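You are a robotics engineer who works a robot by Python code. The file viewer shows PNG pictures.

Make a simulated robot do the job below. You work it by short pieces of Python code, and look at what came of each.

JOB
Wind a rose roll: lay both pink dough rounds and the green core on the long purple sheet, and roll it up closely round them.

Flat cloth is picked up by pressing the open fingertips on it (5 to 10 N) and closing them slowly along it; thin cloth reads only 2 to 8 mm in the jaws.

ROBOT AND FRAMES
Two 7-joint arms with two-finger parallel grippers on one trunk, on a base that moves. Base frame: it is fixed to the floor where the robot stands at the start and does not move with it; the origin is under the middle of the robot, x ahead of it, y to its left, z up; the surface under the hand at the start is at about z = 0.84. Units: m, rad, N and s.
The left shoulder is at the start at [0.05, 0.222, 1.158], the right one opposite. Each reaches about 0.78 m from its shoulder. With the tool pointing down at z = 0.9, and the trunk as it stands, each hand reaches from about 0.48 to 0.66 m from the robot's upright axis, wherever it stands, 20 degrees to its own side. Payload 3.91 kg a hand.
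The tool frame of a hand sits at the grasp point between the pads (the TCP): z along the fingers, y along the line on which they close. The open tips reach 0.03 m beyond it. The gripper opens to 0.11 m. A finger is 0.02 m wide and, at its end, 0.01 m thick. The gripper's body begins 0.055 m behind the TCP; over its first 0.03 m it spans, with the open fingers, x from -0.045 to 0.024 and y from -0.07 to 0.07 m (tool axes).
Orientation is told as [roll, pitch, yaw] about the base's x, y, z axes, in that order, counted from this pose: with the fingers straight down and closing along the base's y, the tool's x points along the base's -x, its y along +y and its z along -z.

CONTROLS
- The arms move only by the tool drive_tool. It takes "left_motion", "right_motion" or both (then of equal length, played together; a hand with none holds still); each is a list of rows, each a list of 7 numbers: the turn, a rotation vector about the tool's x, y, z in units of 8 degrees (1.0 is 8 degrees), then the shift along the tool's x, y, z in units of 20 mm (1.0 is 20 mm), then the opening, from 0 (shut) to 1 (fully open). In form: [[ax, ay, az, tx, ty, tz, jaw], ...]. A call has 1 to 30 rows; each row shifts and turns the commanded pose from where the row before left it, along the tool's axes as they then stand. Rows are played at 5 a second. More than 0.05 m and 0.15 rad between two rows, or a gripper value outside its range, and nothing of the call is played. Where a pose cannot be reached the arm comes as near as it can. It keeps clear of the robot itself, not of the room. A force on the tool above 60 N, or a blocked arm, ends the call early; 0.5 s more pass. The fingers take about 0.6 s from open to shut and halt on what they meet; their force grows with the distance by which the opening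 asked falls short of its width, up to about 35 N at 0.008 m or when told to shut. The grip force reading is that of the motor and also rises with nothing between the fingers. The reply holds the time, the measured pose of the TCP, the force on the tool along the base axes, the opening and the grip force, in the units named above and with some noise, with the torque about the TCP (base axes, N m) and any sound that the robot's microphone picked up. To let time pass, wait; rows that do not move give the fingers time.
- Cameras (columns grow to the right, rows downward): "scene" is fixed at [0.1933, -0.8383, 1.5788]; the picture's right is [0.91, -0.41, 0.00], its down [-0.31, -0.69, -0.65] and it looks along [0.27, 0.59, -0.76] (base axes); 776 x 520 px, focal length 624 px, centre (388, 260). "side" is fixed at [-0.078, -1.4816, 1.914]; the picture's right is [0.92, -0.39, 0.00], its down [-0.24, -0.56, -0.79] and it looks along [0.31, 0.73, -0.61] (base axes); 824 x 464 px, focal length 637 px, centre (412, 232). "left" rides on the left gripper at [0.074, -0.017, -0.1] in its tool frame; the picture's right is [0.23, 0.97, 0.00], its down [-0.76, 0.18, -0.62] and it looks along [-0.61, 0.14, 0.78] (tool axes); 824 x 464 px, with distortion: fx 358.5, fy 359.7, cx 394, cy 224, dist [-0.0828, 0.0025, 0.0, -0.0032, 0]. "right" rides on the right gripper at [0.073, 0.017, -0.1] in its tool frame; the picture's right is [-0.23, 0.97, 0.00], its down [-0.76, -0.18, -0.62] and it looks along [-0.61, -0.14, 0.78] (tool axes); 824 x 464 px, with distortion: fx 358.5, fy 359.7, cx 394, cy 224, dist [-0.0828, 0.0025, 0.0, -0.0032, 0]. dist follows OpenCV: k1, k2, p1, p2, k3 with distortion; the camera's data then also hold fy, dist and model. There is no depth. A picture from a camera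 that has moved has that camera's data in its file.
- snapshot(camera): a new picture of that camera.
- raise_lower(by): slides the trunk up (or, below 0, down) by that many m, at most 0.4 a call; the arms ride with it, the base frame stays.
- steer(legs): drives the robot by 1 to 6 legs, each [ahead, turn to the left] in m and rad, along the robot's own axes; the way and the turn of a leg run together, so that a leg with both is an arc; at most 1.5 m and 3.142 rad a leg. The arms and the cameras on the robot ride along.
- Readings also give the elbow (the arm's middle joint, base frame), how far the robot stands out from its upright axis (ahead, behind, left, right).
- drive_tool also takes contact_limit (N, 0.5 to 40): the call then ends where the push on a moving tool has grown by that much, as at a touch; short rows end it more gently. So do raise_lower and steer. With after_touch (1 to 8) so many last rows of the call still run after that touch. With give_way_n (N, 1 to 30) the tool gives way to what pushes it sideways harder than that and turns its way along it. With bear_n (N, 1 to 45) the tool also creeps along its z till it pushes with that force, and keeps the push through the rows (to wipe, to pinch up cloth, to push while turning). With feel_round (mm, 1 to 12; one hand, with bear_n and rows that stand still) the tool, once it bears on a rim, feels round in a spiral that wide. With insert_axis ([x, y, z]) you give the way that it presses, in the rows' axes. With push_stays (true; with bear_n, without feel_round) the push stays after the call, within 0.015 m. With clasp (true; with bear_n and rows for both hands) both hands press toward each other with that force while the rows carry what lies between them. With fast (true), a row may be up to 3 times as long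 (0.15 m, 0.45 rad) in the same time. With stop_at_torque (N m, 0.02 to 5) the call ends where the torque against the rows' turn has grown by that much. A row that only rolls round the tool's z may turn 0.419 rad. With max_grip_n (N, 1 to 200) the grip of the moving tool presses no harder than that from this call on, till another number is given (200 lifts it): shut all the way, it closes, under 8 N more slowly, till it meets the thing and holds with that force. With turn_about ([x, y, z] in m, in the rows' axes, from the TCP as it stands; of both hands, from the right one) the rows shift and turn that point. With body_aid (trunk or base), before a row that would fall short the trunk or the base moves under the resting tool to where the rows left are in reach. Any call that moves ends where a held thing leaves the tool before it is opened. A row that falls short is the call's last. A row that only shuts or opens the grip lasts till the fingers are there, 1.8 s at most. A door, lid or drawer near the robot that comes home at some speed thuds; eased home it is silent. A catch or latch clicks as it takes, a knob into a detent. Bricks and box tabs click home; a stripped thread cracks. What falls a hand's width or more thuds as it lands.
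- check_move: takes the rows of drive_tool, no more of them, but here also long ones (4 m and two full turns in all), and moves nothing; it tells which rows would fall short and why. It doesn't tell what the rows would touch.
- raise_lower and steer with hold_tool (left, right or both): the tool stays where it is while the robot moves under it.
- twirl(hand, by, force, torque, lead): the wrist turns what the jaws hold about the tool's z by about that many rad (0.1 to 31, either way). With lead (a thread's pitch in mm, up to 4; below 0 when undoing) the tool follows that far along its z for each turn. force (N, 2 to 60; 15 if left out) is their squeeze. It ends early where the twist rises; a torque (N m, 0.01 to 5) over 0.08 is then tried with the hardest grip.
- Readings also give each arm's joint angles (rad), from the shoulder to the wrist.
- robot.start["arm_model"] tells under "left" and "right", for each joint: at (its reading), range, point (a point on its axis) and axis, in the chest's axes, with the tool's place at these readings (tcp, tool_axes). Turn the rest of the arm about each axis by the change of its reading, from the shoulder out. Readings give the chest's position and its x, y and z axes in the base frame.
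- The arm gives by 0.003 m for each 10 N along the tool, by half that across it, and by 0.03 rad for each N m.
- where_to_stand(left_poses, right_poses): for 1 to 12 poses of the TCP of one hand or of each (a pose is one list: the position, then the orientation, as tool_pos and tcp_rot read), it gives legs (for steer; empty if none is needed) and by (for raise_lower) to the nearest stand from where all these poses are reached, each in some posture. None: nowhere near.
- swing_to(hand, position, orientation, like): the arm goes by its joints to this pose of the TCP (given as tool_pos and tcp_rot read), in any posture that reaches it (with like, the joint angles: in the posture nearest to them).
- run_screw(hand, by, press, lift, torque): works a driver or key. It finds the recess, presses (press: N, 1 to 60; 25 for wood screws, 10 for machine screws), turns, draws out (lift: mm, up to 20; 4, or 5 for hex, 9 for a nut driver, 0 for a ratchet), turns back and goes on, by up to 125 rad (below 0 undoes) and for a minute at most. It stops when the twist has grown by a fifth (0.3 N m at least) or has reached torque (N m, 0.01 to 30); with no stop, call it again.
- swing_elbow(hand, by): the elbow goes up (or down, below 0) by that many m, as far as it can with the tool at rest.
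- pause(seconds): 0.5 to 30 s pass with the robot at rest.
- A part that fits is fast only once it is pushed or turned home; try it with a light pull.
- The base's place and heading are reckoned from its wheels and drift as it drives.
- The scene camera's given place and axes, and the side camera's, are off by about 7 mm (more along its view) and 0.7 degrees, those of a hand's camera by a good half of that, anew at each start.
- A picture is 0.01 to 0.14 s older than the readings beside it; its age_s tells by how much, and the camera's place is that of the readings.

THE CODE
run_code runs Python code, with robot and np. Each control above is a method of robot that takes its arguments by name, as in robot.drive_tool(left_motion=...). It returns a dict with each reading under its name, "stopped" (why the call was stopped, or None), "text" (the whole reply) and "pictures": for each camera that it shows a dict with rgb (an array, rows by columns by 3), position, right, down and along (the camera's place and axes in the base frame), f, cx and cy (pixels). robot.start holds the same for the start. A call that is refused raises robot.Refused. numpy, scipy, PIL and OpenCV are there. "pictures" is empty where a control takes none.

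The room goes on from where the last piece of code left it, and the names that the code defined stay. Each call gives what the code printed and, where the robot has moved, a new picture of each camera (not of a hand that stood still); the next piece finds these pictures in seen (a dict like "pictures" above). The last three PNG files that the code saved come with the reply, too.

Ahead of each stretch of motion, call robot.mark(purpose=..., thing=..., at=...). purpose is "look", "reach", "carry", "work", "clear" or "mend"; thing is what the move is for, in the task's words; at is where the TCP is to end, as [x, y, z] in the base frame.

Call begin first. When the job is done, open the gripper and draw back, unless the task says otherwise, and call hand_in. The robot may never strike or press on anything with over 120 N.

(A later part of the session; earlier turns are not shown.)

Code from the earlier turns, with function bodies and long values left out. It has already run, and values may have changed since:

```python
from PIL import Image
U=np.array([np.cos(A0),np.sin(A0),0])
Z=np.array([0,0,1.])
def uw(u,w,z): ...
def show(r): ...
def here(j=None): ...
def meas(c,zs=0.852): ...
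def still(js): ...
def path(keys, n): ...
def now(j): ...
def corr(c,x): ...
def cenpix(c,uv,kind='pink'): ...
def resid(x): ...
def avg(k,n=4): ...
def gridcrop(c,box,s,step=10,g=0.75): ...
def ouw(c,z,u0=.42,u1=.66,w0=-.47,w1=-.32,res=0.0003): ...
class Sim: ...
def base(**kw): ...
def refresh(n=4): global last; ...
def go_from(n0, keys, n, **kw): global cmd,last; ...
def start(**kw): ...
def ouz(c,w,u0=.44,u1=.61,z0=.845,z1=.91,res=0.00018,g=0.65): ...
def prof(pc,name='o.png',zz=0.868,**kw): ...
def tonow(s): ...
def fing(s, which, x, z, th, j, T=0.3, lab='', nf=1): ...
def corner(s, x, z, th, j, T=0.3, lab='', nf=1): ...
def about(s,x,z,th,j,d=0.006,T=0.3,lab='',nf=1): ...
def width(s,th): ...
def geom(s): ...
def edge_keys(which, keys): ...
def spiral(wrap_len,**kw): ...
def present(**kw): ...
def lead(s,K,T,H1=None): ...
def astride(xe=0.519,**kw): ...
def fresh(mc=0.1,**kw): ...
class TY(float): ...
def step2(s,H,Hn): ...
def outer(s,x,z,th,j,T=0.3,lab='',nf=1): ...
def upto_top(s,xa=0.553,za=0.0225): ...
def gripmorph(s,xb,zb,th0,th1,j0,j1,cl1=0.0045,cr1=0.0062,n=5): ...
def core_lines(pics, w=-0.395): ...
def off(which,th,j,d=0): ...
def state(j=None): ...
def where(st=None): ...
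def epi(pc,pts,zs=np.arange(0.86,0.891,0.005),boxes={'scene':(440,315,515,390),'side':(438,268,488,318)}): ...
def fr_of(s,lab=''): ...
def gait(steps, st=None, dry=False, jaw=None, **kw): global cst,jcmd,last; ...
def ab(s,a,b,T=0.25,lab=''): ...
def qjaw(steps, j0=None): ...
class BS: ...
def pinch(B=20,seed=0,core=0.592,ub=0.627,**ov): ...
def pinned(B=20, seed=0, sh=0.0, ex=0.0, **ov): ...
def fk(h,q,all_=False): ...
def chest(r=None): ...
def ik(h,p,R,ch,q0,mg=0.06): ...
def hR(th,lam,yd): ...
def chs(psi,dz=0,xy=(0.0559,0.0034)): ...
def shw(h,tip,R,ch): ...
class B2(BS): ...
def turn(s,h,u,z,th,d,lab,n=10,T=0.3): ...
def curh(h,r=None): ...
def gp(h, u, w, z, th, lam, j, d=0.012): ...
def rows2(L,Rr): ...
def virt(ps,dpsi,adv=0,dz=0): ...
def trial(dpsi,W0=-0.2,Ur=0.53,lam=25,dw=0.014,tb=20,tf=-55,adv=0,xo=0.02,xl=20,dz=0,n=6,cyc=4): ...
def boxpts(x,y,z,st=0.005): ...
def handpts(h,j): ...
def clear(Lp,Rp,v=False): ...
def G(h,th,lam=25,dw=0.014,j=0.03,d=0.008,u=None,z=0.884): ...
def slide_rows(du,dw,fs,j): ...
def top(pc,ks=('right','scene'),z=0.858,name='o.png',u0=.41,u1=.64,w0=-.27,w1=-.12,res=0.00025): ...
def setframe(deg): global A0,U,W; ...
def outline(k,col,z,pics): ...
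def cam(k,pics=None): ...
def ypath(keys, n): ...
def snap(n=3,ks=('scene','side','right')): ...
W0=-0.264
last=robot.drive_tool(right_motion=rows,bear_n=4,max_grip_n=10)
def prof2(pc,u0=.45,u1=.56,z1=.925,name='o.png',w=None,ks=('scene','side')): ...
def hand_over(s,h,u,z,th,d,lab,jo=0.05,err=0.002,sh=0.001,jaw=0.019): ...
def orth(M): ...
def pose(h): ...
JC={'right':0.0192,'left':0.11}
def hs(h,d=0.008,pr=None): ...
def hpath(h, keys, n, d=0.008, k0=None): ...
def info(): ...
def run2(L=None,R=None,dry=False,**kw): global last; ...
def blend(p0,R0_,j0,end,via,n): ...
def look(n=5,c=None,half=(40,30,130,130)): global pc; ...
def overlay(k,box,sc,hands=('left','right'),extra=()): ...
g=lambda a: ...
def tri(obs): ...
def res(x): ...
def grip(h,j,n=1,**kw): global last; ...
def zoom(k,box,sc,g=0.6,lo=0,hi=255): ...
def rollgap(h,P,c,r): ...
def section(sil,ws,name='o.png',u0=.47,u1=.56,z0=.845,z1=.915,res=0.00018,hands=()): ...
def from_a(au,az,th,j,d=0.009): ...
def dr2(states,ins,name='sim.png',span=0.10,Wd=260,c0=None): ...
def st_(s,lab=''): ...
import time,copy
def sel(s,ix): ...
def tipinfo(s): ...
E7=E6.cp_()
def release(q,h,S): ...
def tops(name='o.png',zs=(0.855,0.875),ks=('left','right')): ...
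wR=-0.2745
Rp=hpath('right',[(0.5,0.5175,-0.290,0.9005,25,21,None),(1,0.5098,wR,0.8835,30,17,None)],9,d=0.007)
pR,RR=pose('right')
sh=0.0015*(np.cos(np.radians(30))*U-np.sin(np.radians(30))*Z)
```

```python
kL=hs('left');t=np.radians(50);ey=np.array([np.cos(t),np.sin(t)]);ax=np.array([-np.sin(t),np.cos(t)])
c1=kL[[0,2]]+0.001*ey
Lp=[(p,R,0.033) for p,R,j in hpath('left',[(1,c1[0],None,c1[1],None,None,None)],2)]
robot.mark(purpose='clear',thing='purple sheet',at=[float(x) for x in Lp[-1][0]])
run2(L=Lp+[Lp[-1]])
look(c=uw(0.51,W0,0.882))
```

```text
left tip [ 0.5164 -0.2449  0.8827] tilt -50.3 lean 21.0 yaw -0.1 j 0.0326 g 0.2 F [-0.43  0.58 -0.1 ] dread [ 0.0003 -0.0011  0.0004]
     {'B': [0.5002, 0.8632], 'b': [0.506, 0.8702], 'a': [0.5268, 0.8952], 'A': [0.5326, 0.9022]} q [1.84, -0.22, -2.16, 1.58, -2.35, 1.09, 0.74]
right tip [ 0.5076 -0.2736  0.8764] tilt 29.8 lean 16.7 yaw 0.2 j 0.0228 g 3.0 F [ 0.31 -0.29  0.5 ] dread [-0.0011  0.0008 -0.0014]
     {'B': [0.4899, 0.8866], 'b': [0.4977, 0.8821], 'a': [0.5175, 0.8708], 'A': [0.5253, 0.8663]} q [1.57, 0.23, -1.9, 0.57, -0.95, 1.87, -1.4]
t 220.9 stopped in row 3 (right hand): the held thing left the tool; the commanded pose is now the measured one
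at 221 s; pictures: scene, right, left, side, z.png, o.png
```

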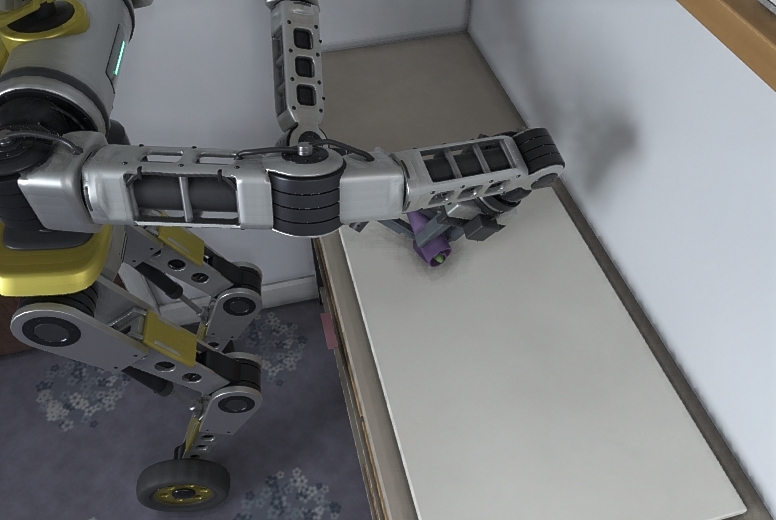

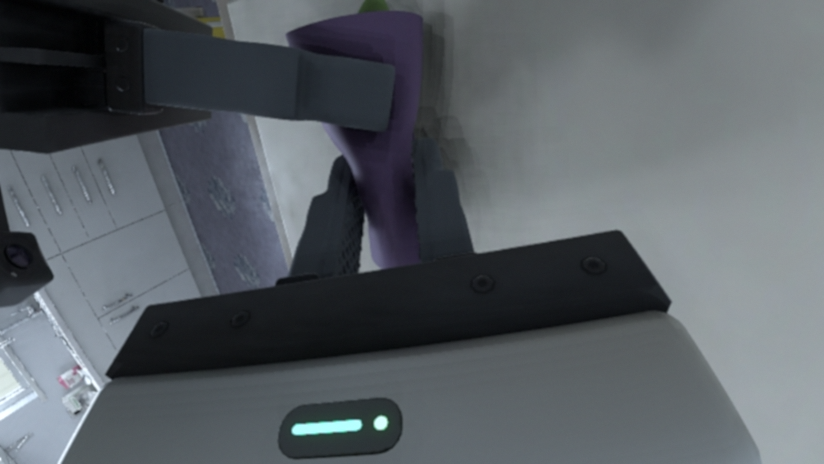

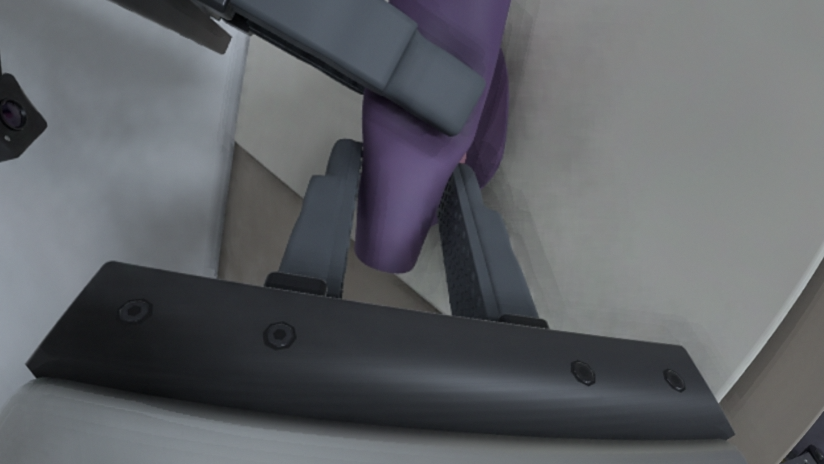

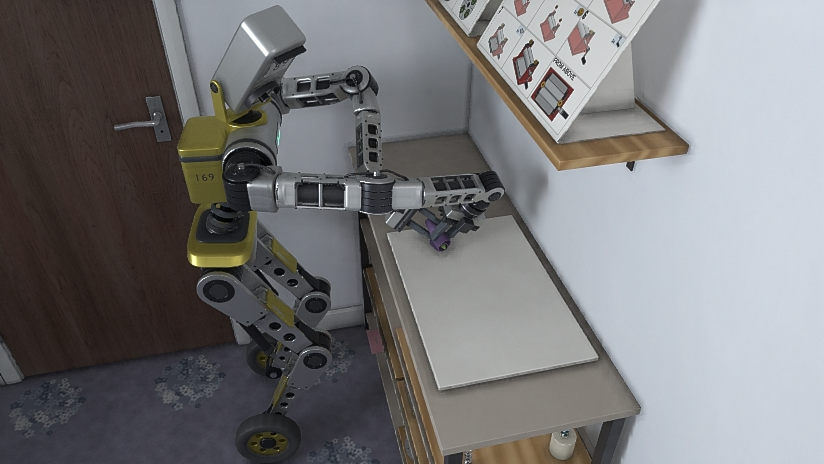

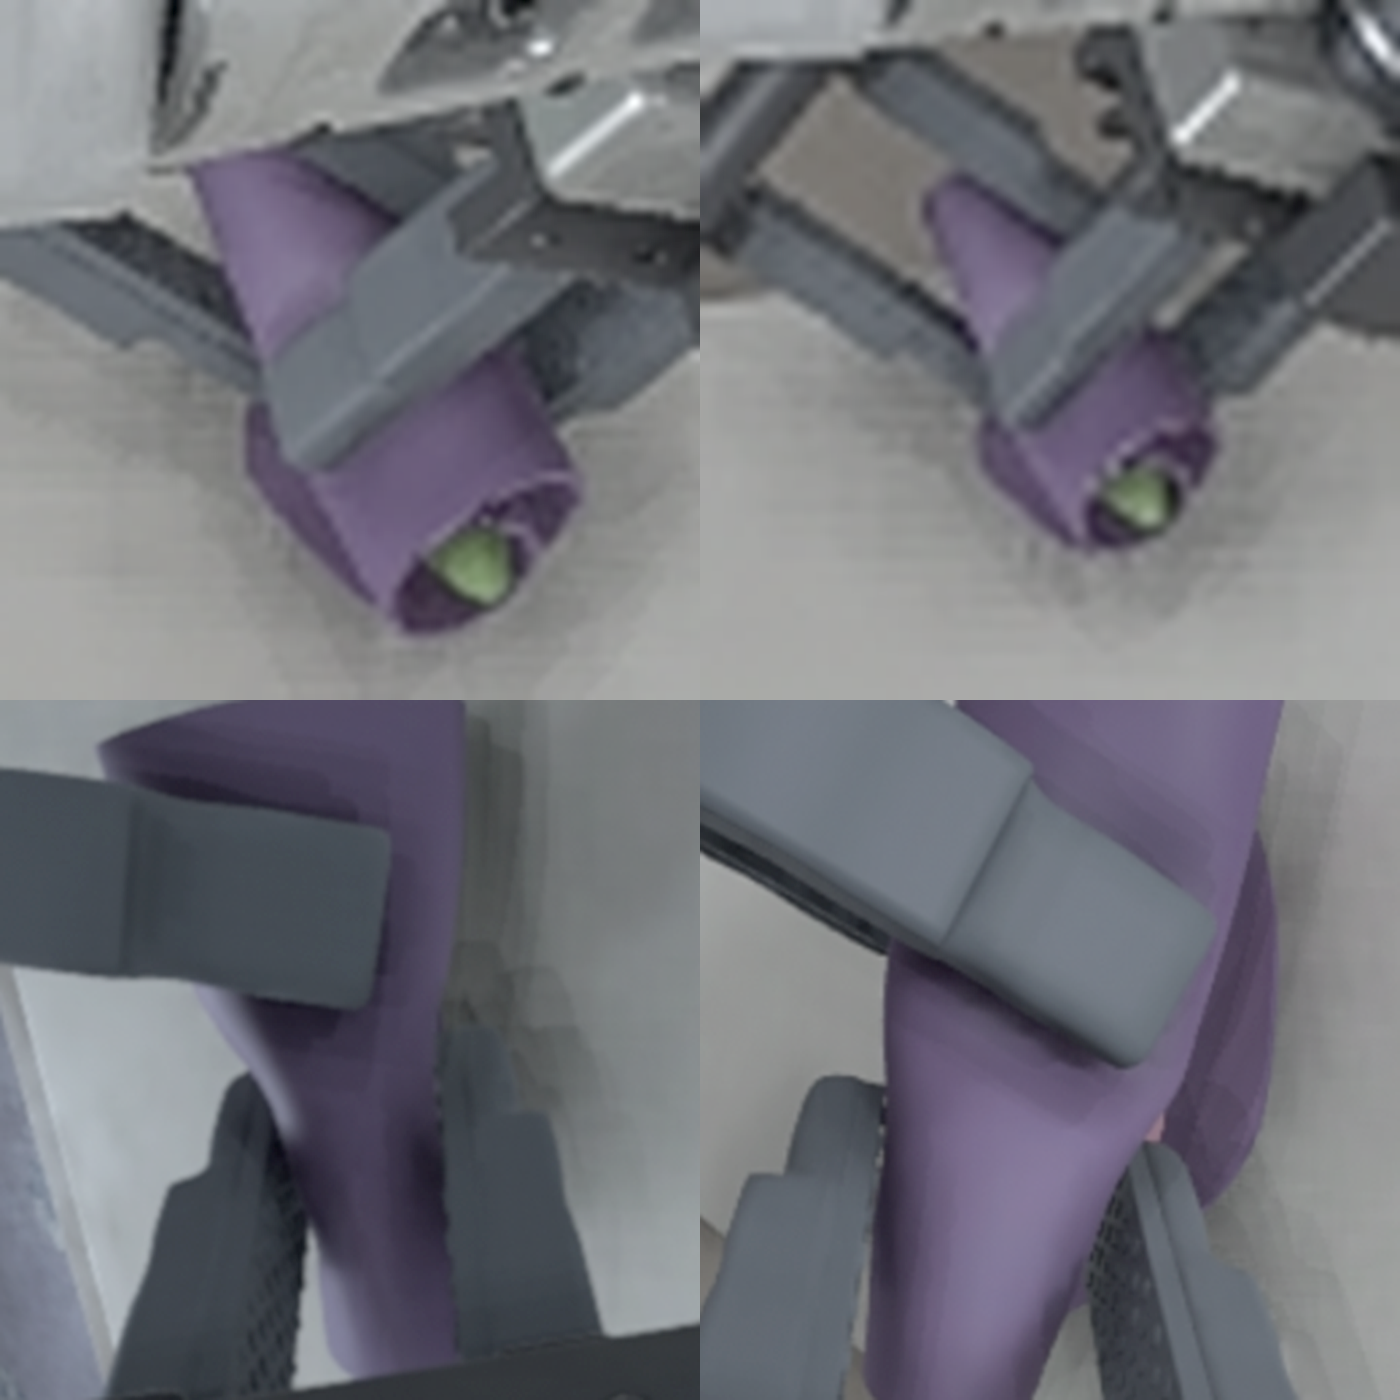

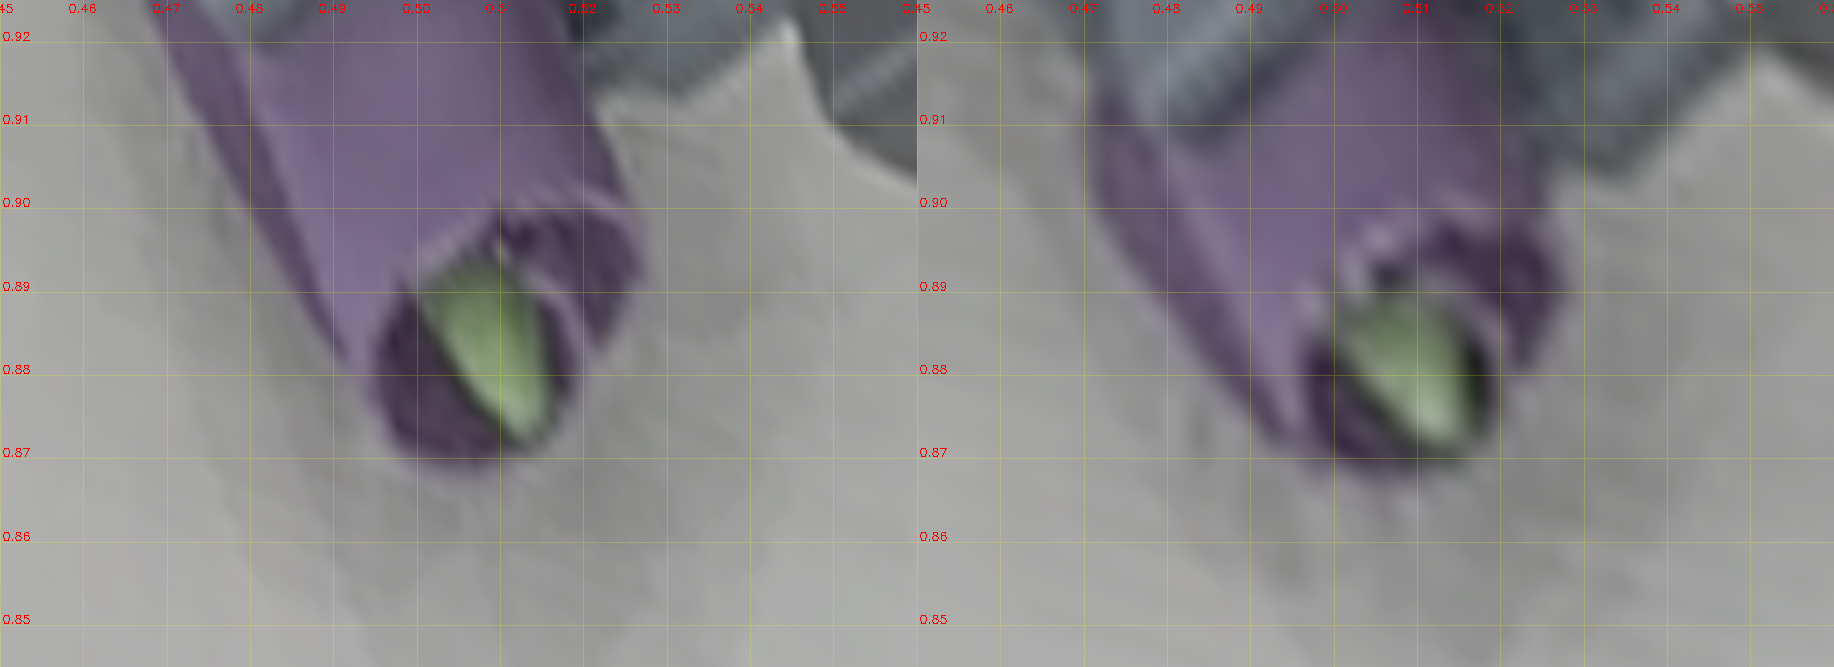

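```python
JC['right']=0.0195;JC['left']=0.033
kL=hs('left');kR=hs('right',0.007);print(kL.round(4),kR.round(4))
c2=kL[[0,2]]+0.014*ax+0.003*ey
n=16
Lp=hpath('left',[(3,c2[0],kL[1]+0.008,c2[1],-50,22,0.038),(8,0.482,-0.208,0.913,-50,26,0.044),(16,0.474,-0.190,0.918,-50,32,0.044)],n)
Rp=[(*pose('right'),0.0195)]*5+hpath('right',[(0.55,kR[0],kR[1],0.8775,8,16,None),(1,kR[0],kR[1],0.8745,-10,15,None)],11,d=0.007)
print([clear(l,r)[0][0][0] for l,r in zip(Lp,Rp)])
for th in (-20,-28,-35): print(th,clear(Lp[-1],gp('right',kR[0],kR[1],0.875,th,15,0.045,0.007)))
run2(Lp,Rp,dry=True)
```

```text
[  0.5103  -0.2449   0.8878 -50.2817  20.9938   0.033 ] [ 0.5111 -0.2736  0.8825 29.8041 16.7473  0.0195]
[0.0139, 0.0162, 0.0187, 0.0231, 0.0308, 0.0388, 0.0466, 0.0523, 0.0559, 0.0594, 0.0627, 0.062, 0.0576, 0.0533, 0.0489, 0.0424]
-20 ([(0.0315, 'L body', 'R camera'), (0.037, 'L fingers', 'R camera'), (0.0585, 'L camera', 'R camera')], [('L', 0.8947, 0.8849), ('R', 0.9139, 0.8549)])
-28 ([(0.032, 'L body', 'R camera'), (0.0362, 'L fingers', 'R camera'), (0.0433, 'L camera', 'R camera')], [('L', 0.8947, 0.8849), ('R', 0.9011, 0.8513)])
-35 ([(0.0338, 'L body', 'R camera'), (0.0375, 'L camera', 'R camera'), (0.0377, 'L fingers', 'R camera')], [('L', 0.8947, 0.8849), ('R', 0.8896, 0.8485)])
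closest 0 [(0.0139, 'L fingers', 'R fingers'), (0.0339, 'L body', 'R body')] end [(0.0424, 'L body', 'R camera'), (0.0446, 'L fingers', 'R camera')] lowest body/finger L [0.8763 0.8641] R [0.9043 0.8616]
largest step [np.float64(0.9), np.float64(3.7)] [np.float64(0.0091), np.float64(0.0016)]
every row is in reach
at 221 s; pictures: scene, side
```

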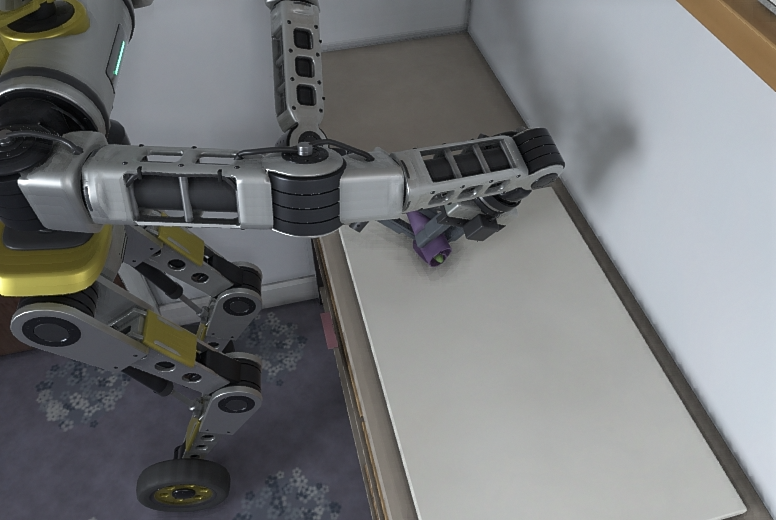

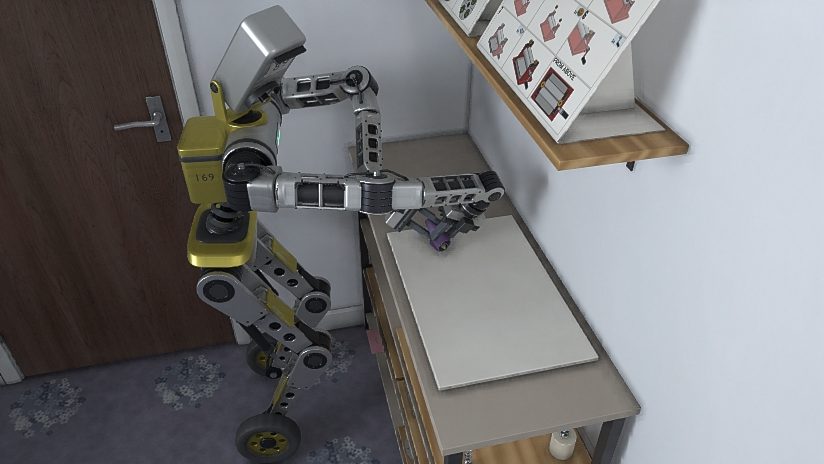

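```python
robot.mark(purpose='work',thing='purple sheet',at=[float(x) for x in Rp[-1][0]])
run2(Lp,Rp,contact_limit=6,max_grip_n=2.5)
look(c=uw(0.51,W0,0.875))
```

```text
left tip [ 0.4801 -0.1896  0.9151] tilt -49.9 lean 31.8 yaw 0.2 j 0.0437 g 0.1 F [ 0.1  0.1 -0.3] dread [ 0.0013 -0.0018 -0.0033]
     {'B': [0.4603, 0.8915], 'b': [0.466, 0.8984], 'a': [0.4942, 0.9319], 'A': [0.5, 0.9388]} q [1.91, 0.04, -2.14, 2.01, -2.63, 1.11, 0.89]
right tip [ 0.5117 -0.2737  0.8678] tilt -10.3 lean 15.1 yaw -0.1 j 0.021 g 3.5 F [-0.7   0.07 -0.2 ] dread [ 0.0004 -0.0007  0.    ]
     {'B': [0.4925, 0.8643], 'b': [0.5013, 0.8659], 'a': [0.522, 0.8696], 'A': [0.5309, 0.8712]} q [1.7, 0.78, -1.88, 1.6, -1.33, 1.07, -1.08]
t 225.2 None
at 225 s; pictures: scene, right, left, side, z.png, o.png
```

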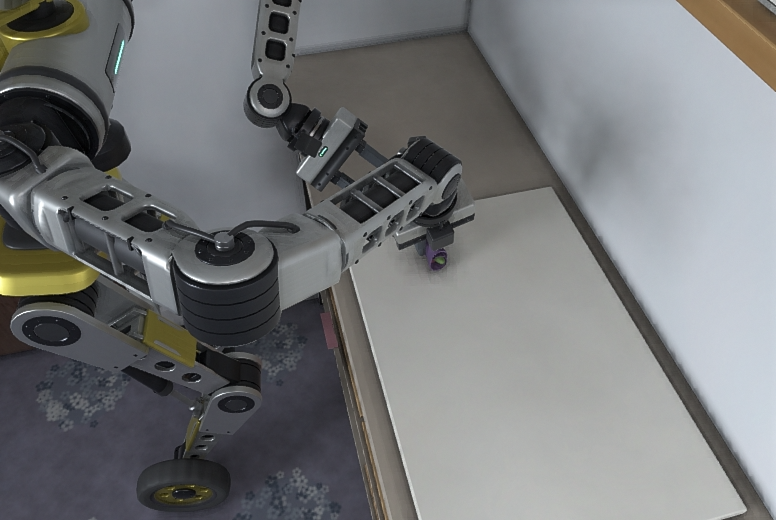

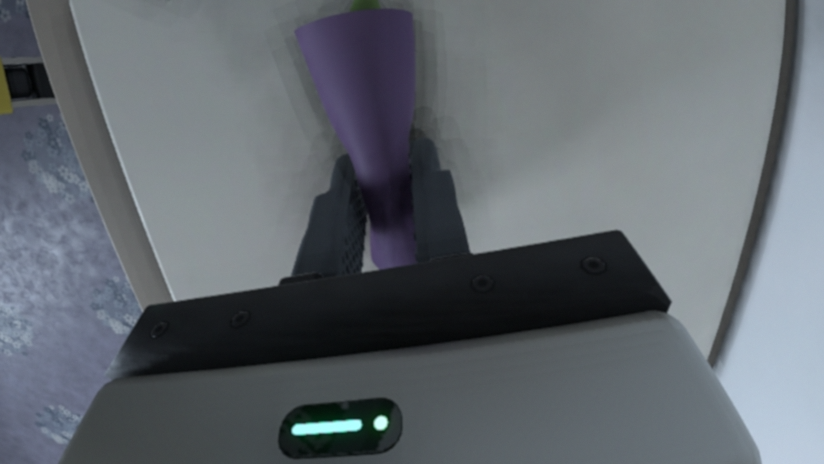

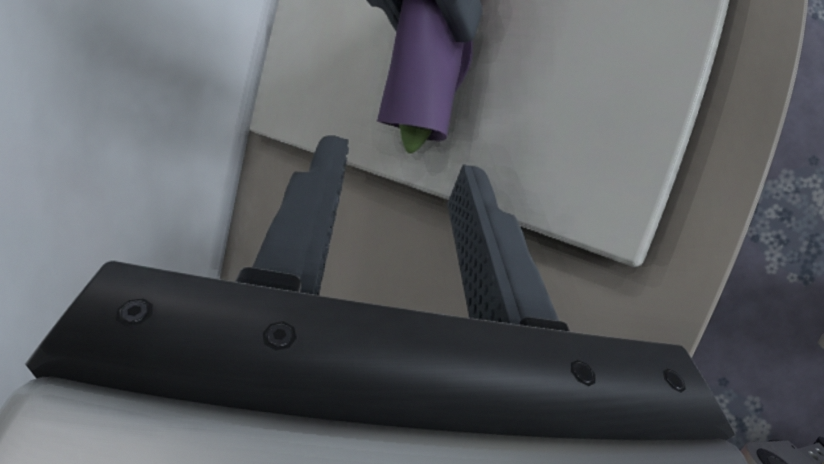

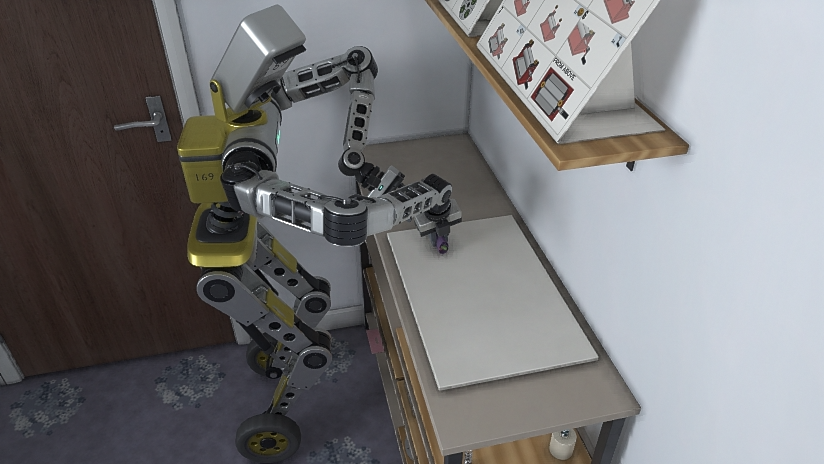

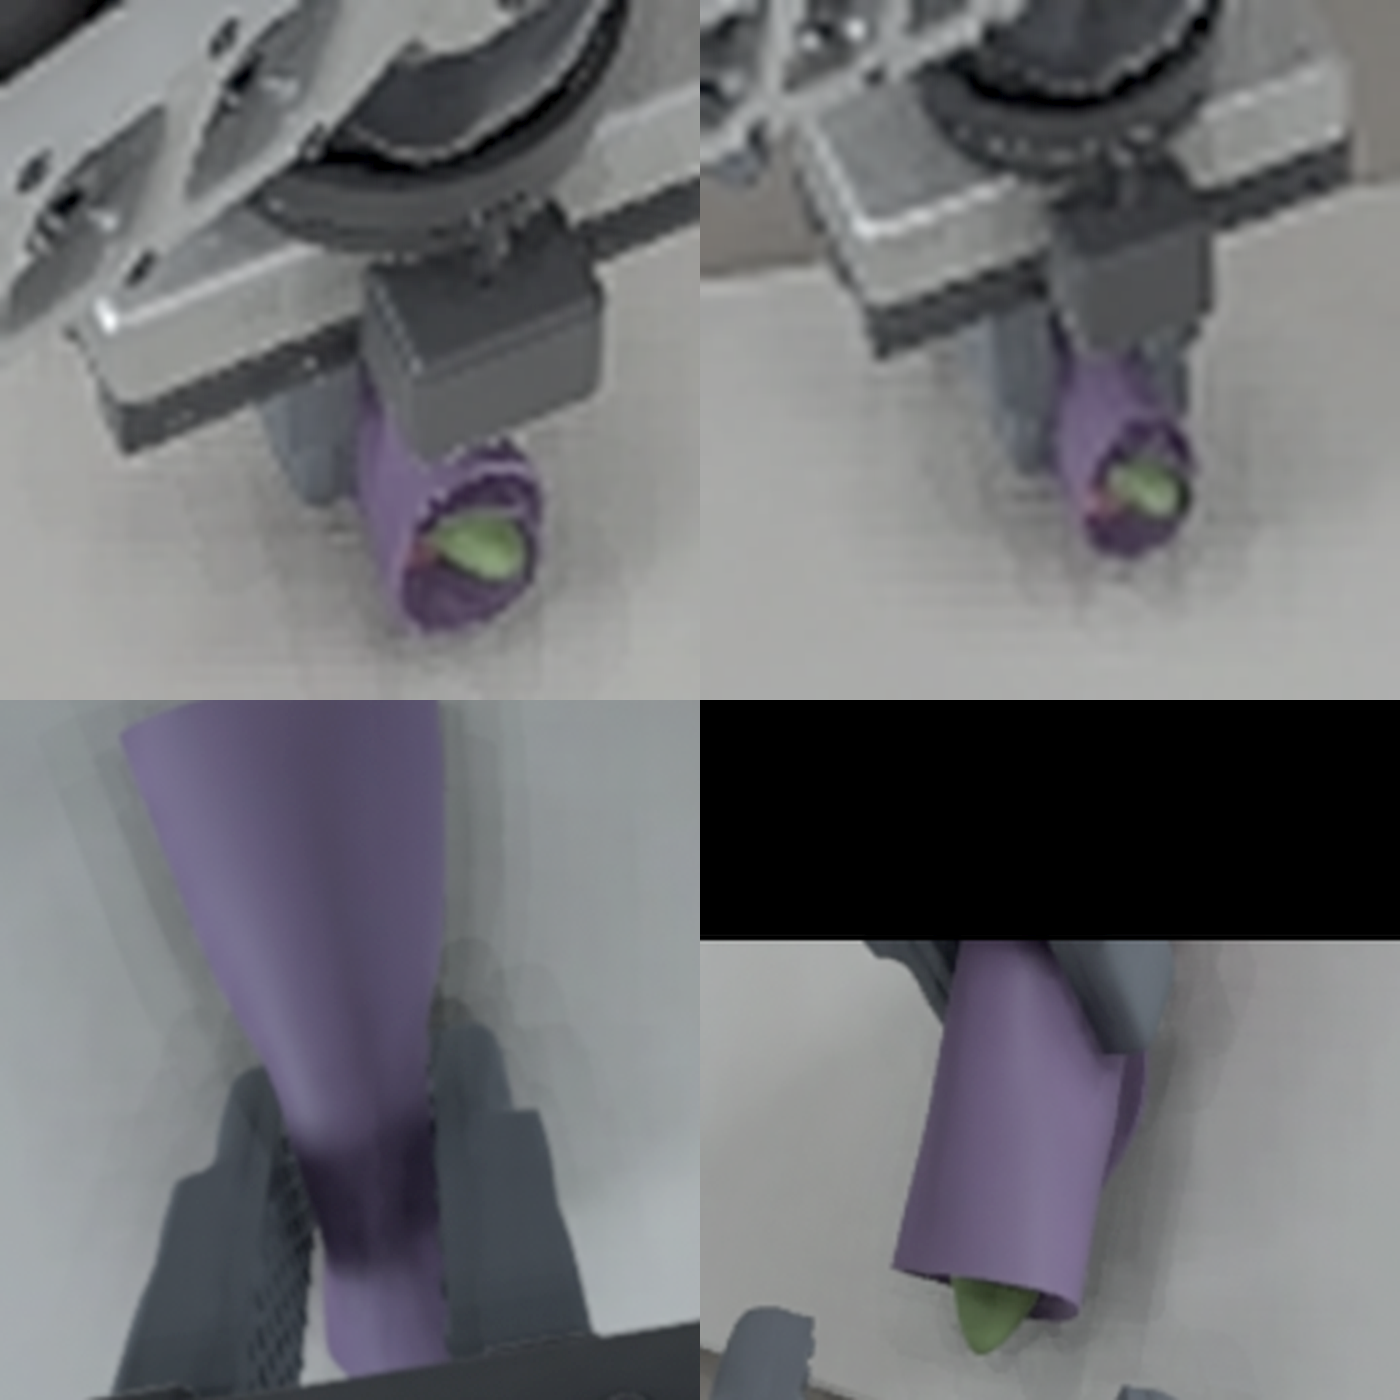

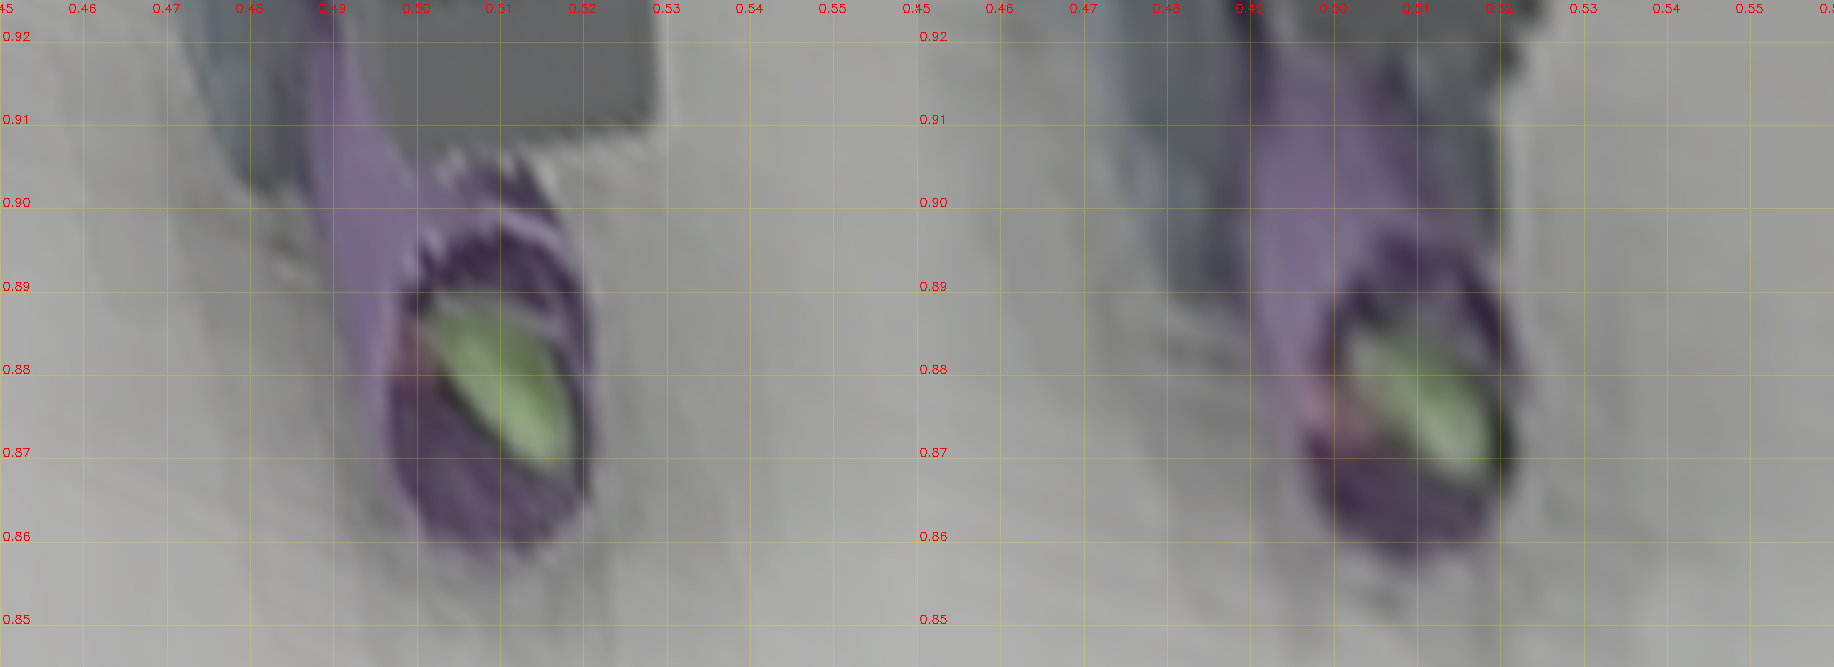

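```python
pc=snap(8,('scene','side','right','left'))
tops('o.png')
Image.fromarray(zoom('left',(360,0,500,165),8,0.8,15,160)).save('a.png')
Image.fromarray(np.hstack([zoom('scene',(410,230,455,275),20,0.8,30,180),zoom('side',(418,220,463,265),20,0.8,30,180)])).save('b.png')
```

```text
at 225 s; pictures: o.png, a.png, b.png
```

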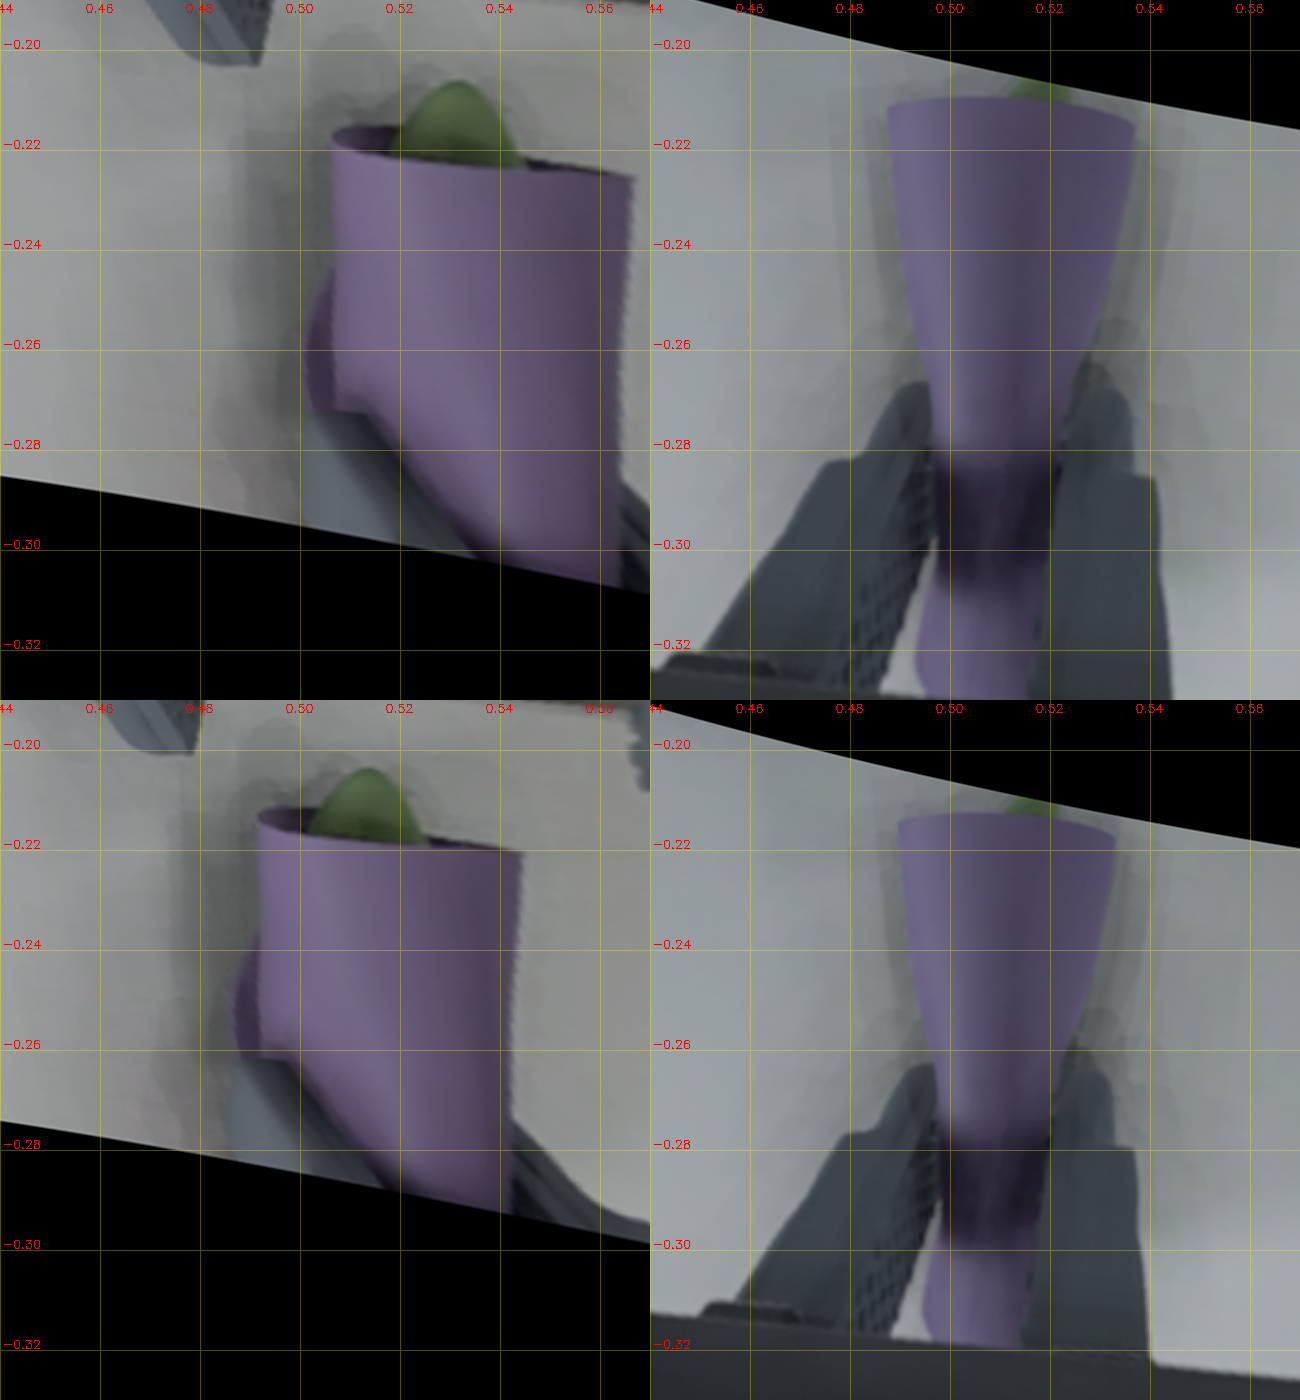

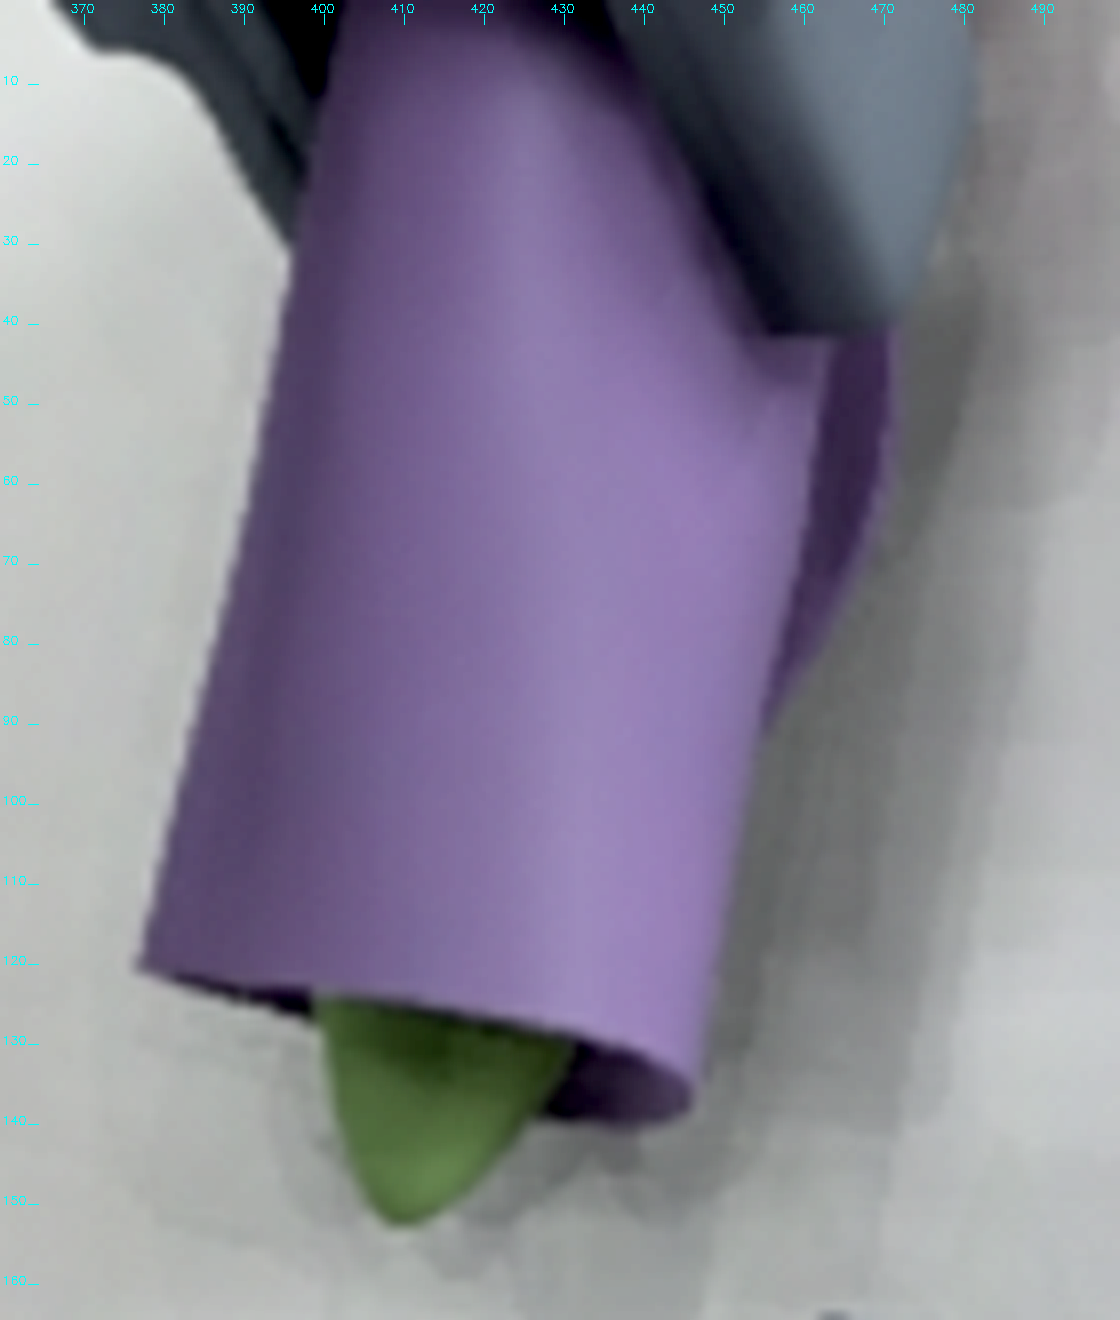

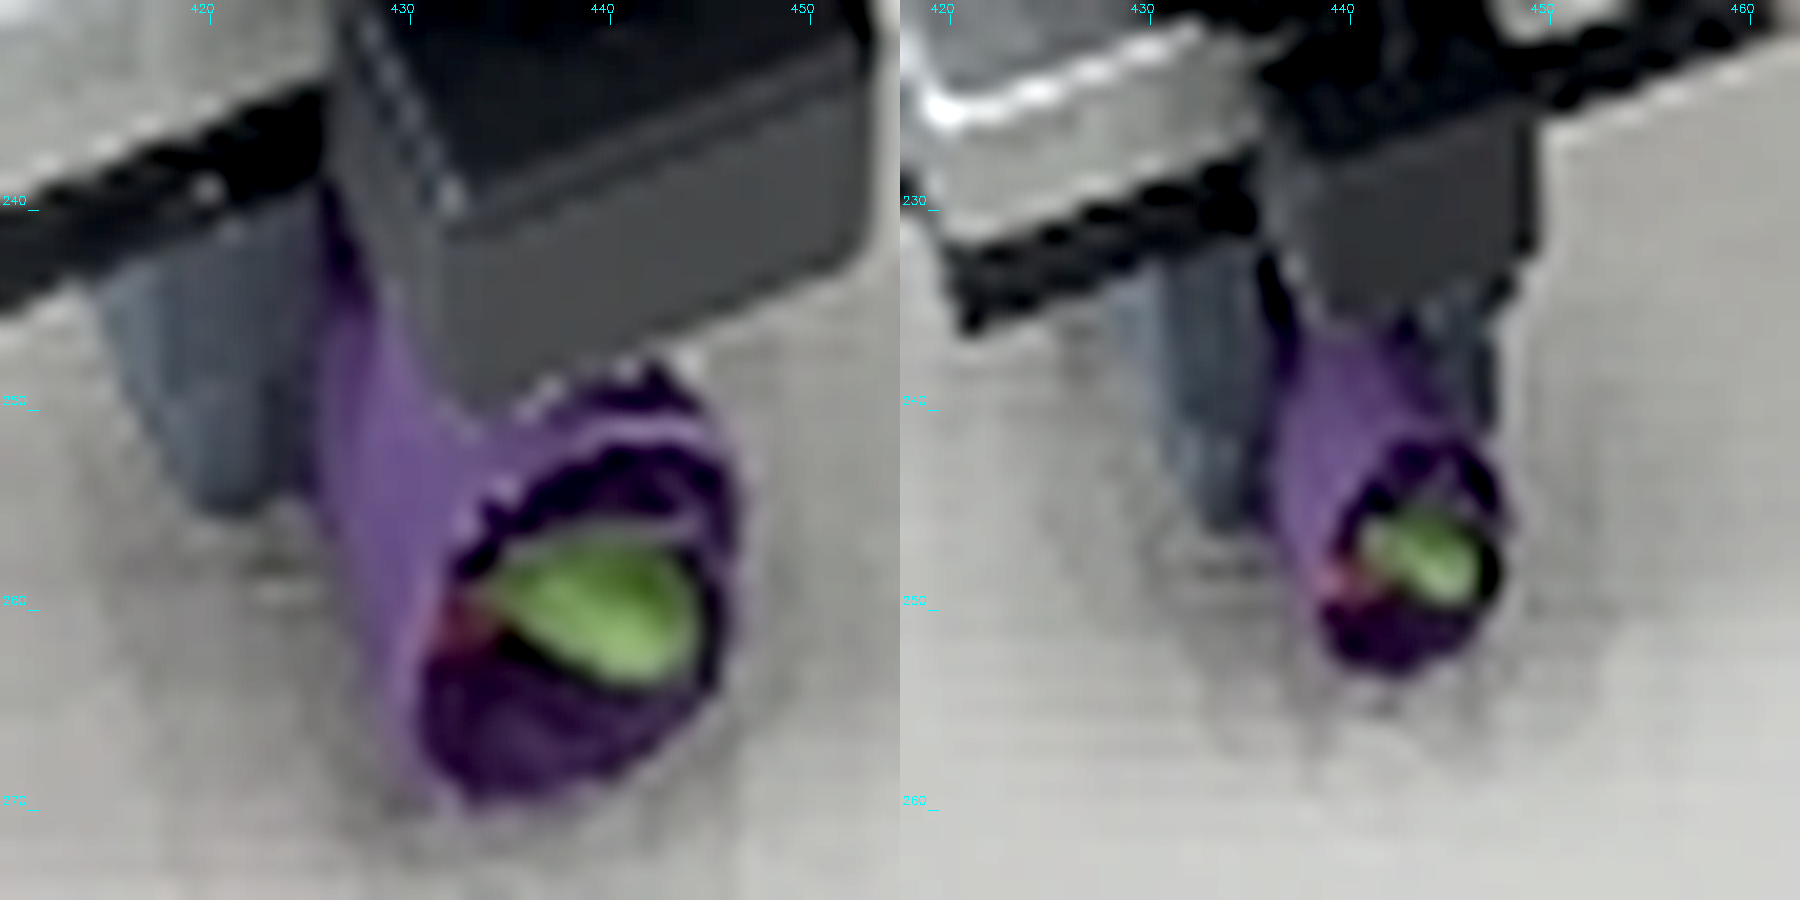

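```python
t0=time.time()
def cage(q,h,S,jo=0.048,T=0.8):
    # open slowly while standing the hand up, then lift it away
    H=q.hs[h];a=np.r_[H[:2]+off('m',H[2],H[3],0.005)+[0,0.853],H[2]];j=q.j2[h].mean()
    for f in np.linspace(0,1,11)[1:]:
        g_=max(0,(f-0.4)/0.6);q.mv(h,'m',a[0],a[1]+(0.868-a[1])*g_,a[2]*(1-g_),None,d=0.005,jaw=j+(jo-j)*f,T=0.05)
    q.mv(h,'m',None,None,None,None,T=0.15);S.append(st_(q,'cage'));print('cage',q.wind().round(0),tipinfo(q).round(3))
    q.put(h,0.55,1.0,0,0.04);q.mv(h,'m',None,None,None,None,T=T);S.append(st_(q,'free'));print('free',q.wind().round(0),tipinfo(q).round(3),np.abs(q.cv).round(3))
base=sel(E7,[0,3,6,4,1,0,3,6,4,1]);base.P['mu'][5:]=0.6
S=[]
for th,z in ((-33,0.8725),(-42,0.874)):
    q=base.cp_();turn(q,0,0.553,z,th,0.005,'',T=0.25);S.append(st_(q,str(th)));print(th,tipinfo(q).round(3));cage(q,0,S)
print(time.time()-t0);dr2(S,(0,1,2,3,4,5,6,8),Wd=240,span=0.11,c0=0.558)
```

```text
-33 [-0.001 -0.001 -0.002 -0.001 -0.007 -0.002 -0.002 -0.002  0.001 -0.006]
cage [664. 637. 646. 604. 617. 635. 638. 636. 591. 597.] [-0.01  -0.016 -0.018 -0.007 -0.012 -0.008 -0.009 -0.009  0.001 -0.009]
free [425. 412.  87. 595. 602. 596. 599. 598. 590. 447.] [-0.054 -0.056 -0.134 -0.007 -0.014 -0.013 -0.013 -0.013  0.008 -0.039] [0.196 0.169 0.122 0.001 0.004 0.007 0.005 0.006 0.004 0.127]
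-42 [ 0.002  0.001 -0.    -0.001 -0.008  0.003  0.003  0.003  0.004 -0.002]
cage [686. 665. 662. 606. 593. 665. 710. 712. 581. 609.] [-0.004 -0.005 -0.006 -0.006 -0.016 -0.001  0.008  0.007  0.008 -0.007]
free [578. 659. 617. 359. 362. 587.  84. 715. 401. 456.] [ 0.008 -0.004 -0.012  0.054  0.071 -0.011 -0.111  0.009  0.061  0.027] [0.001 0.003 0.008 0.006 0.    0.005 0.034 0.001 0.007 0.001]
39.78316617012024
at 225 s; pictures: sim.png
```

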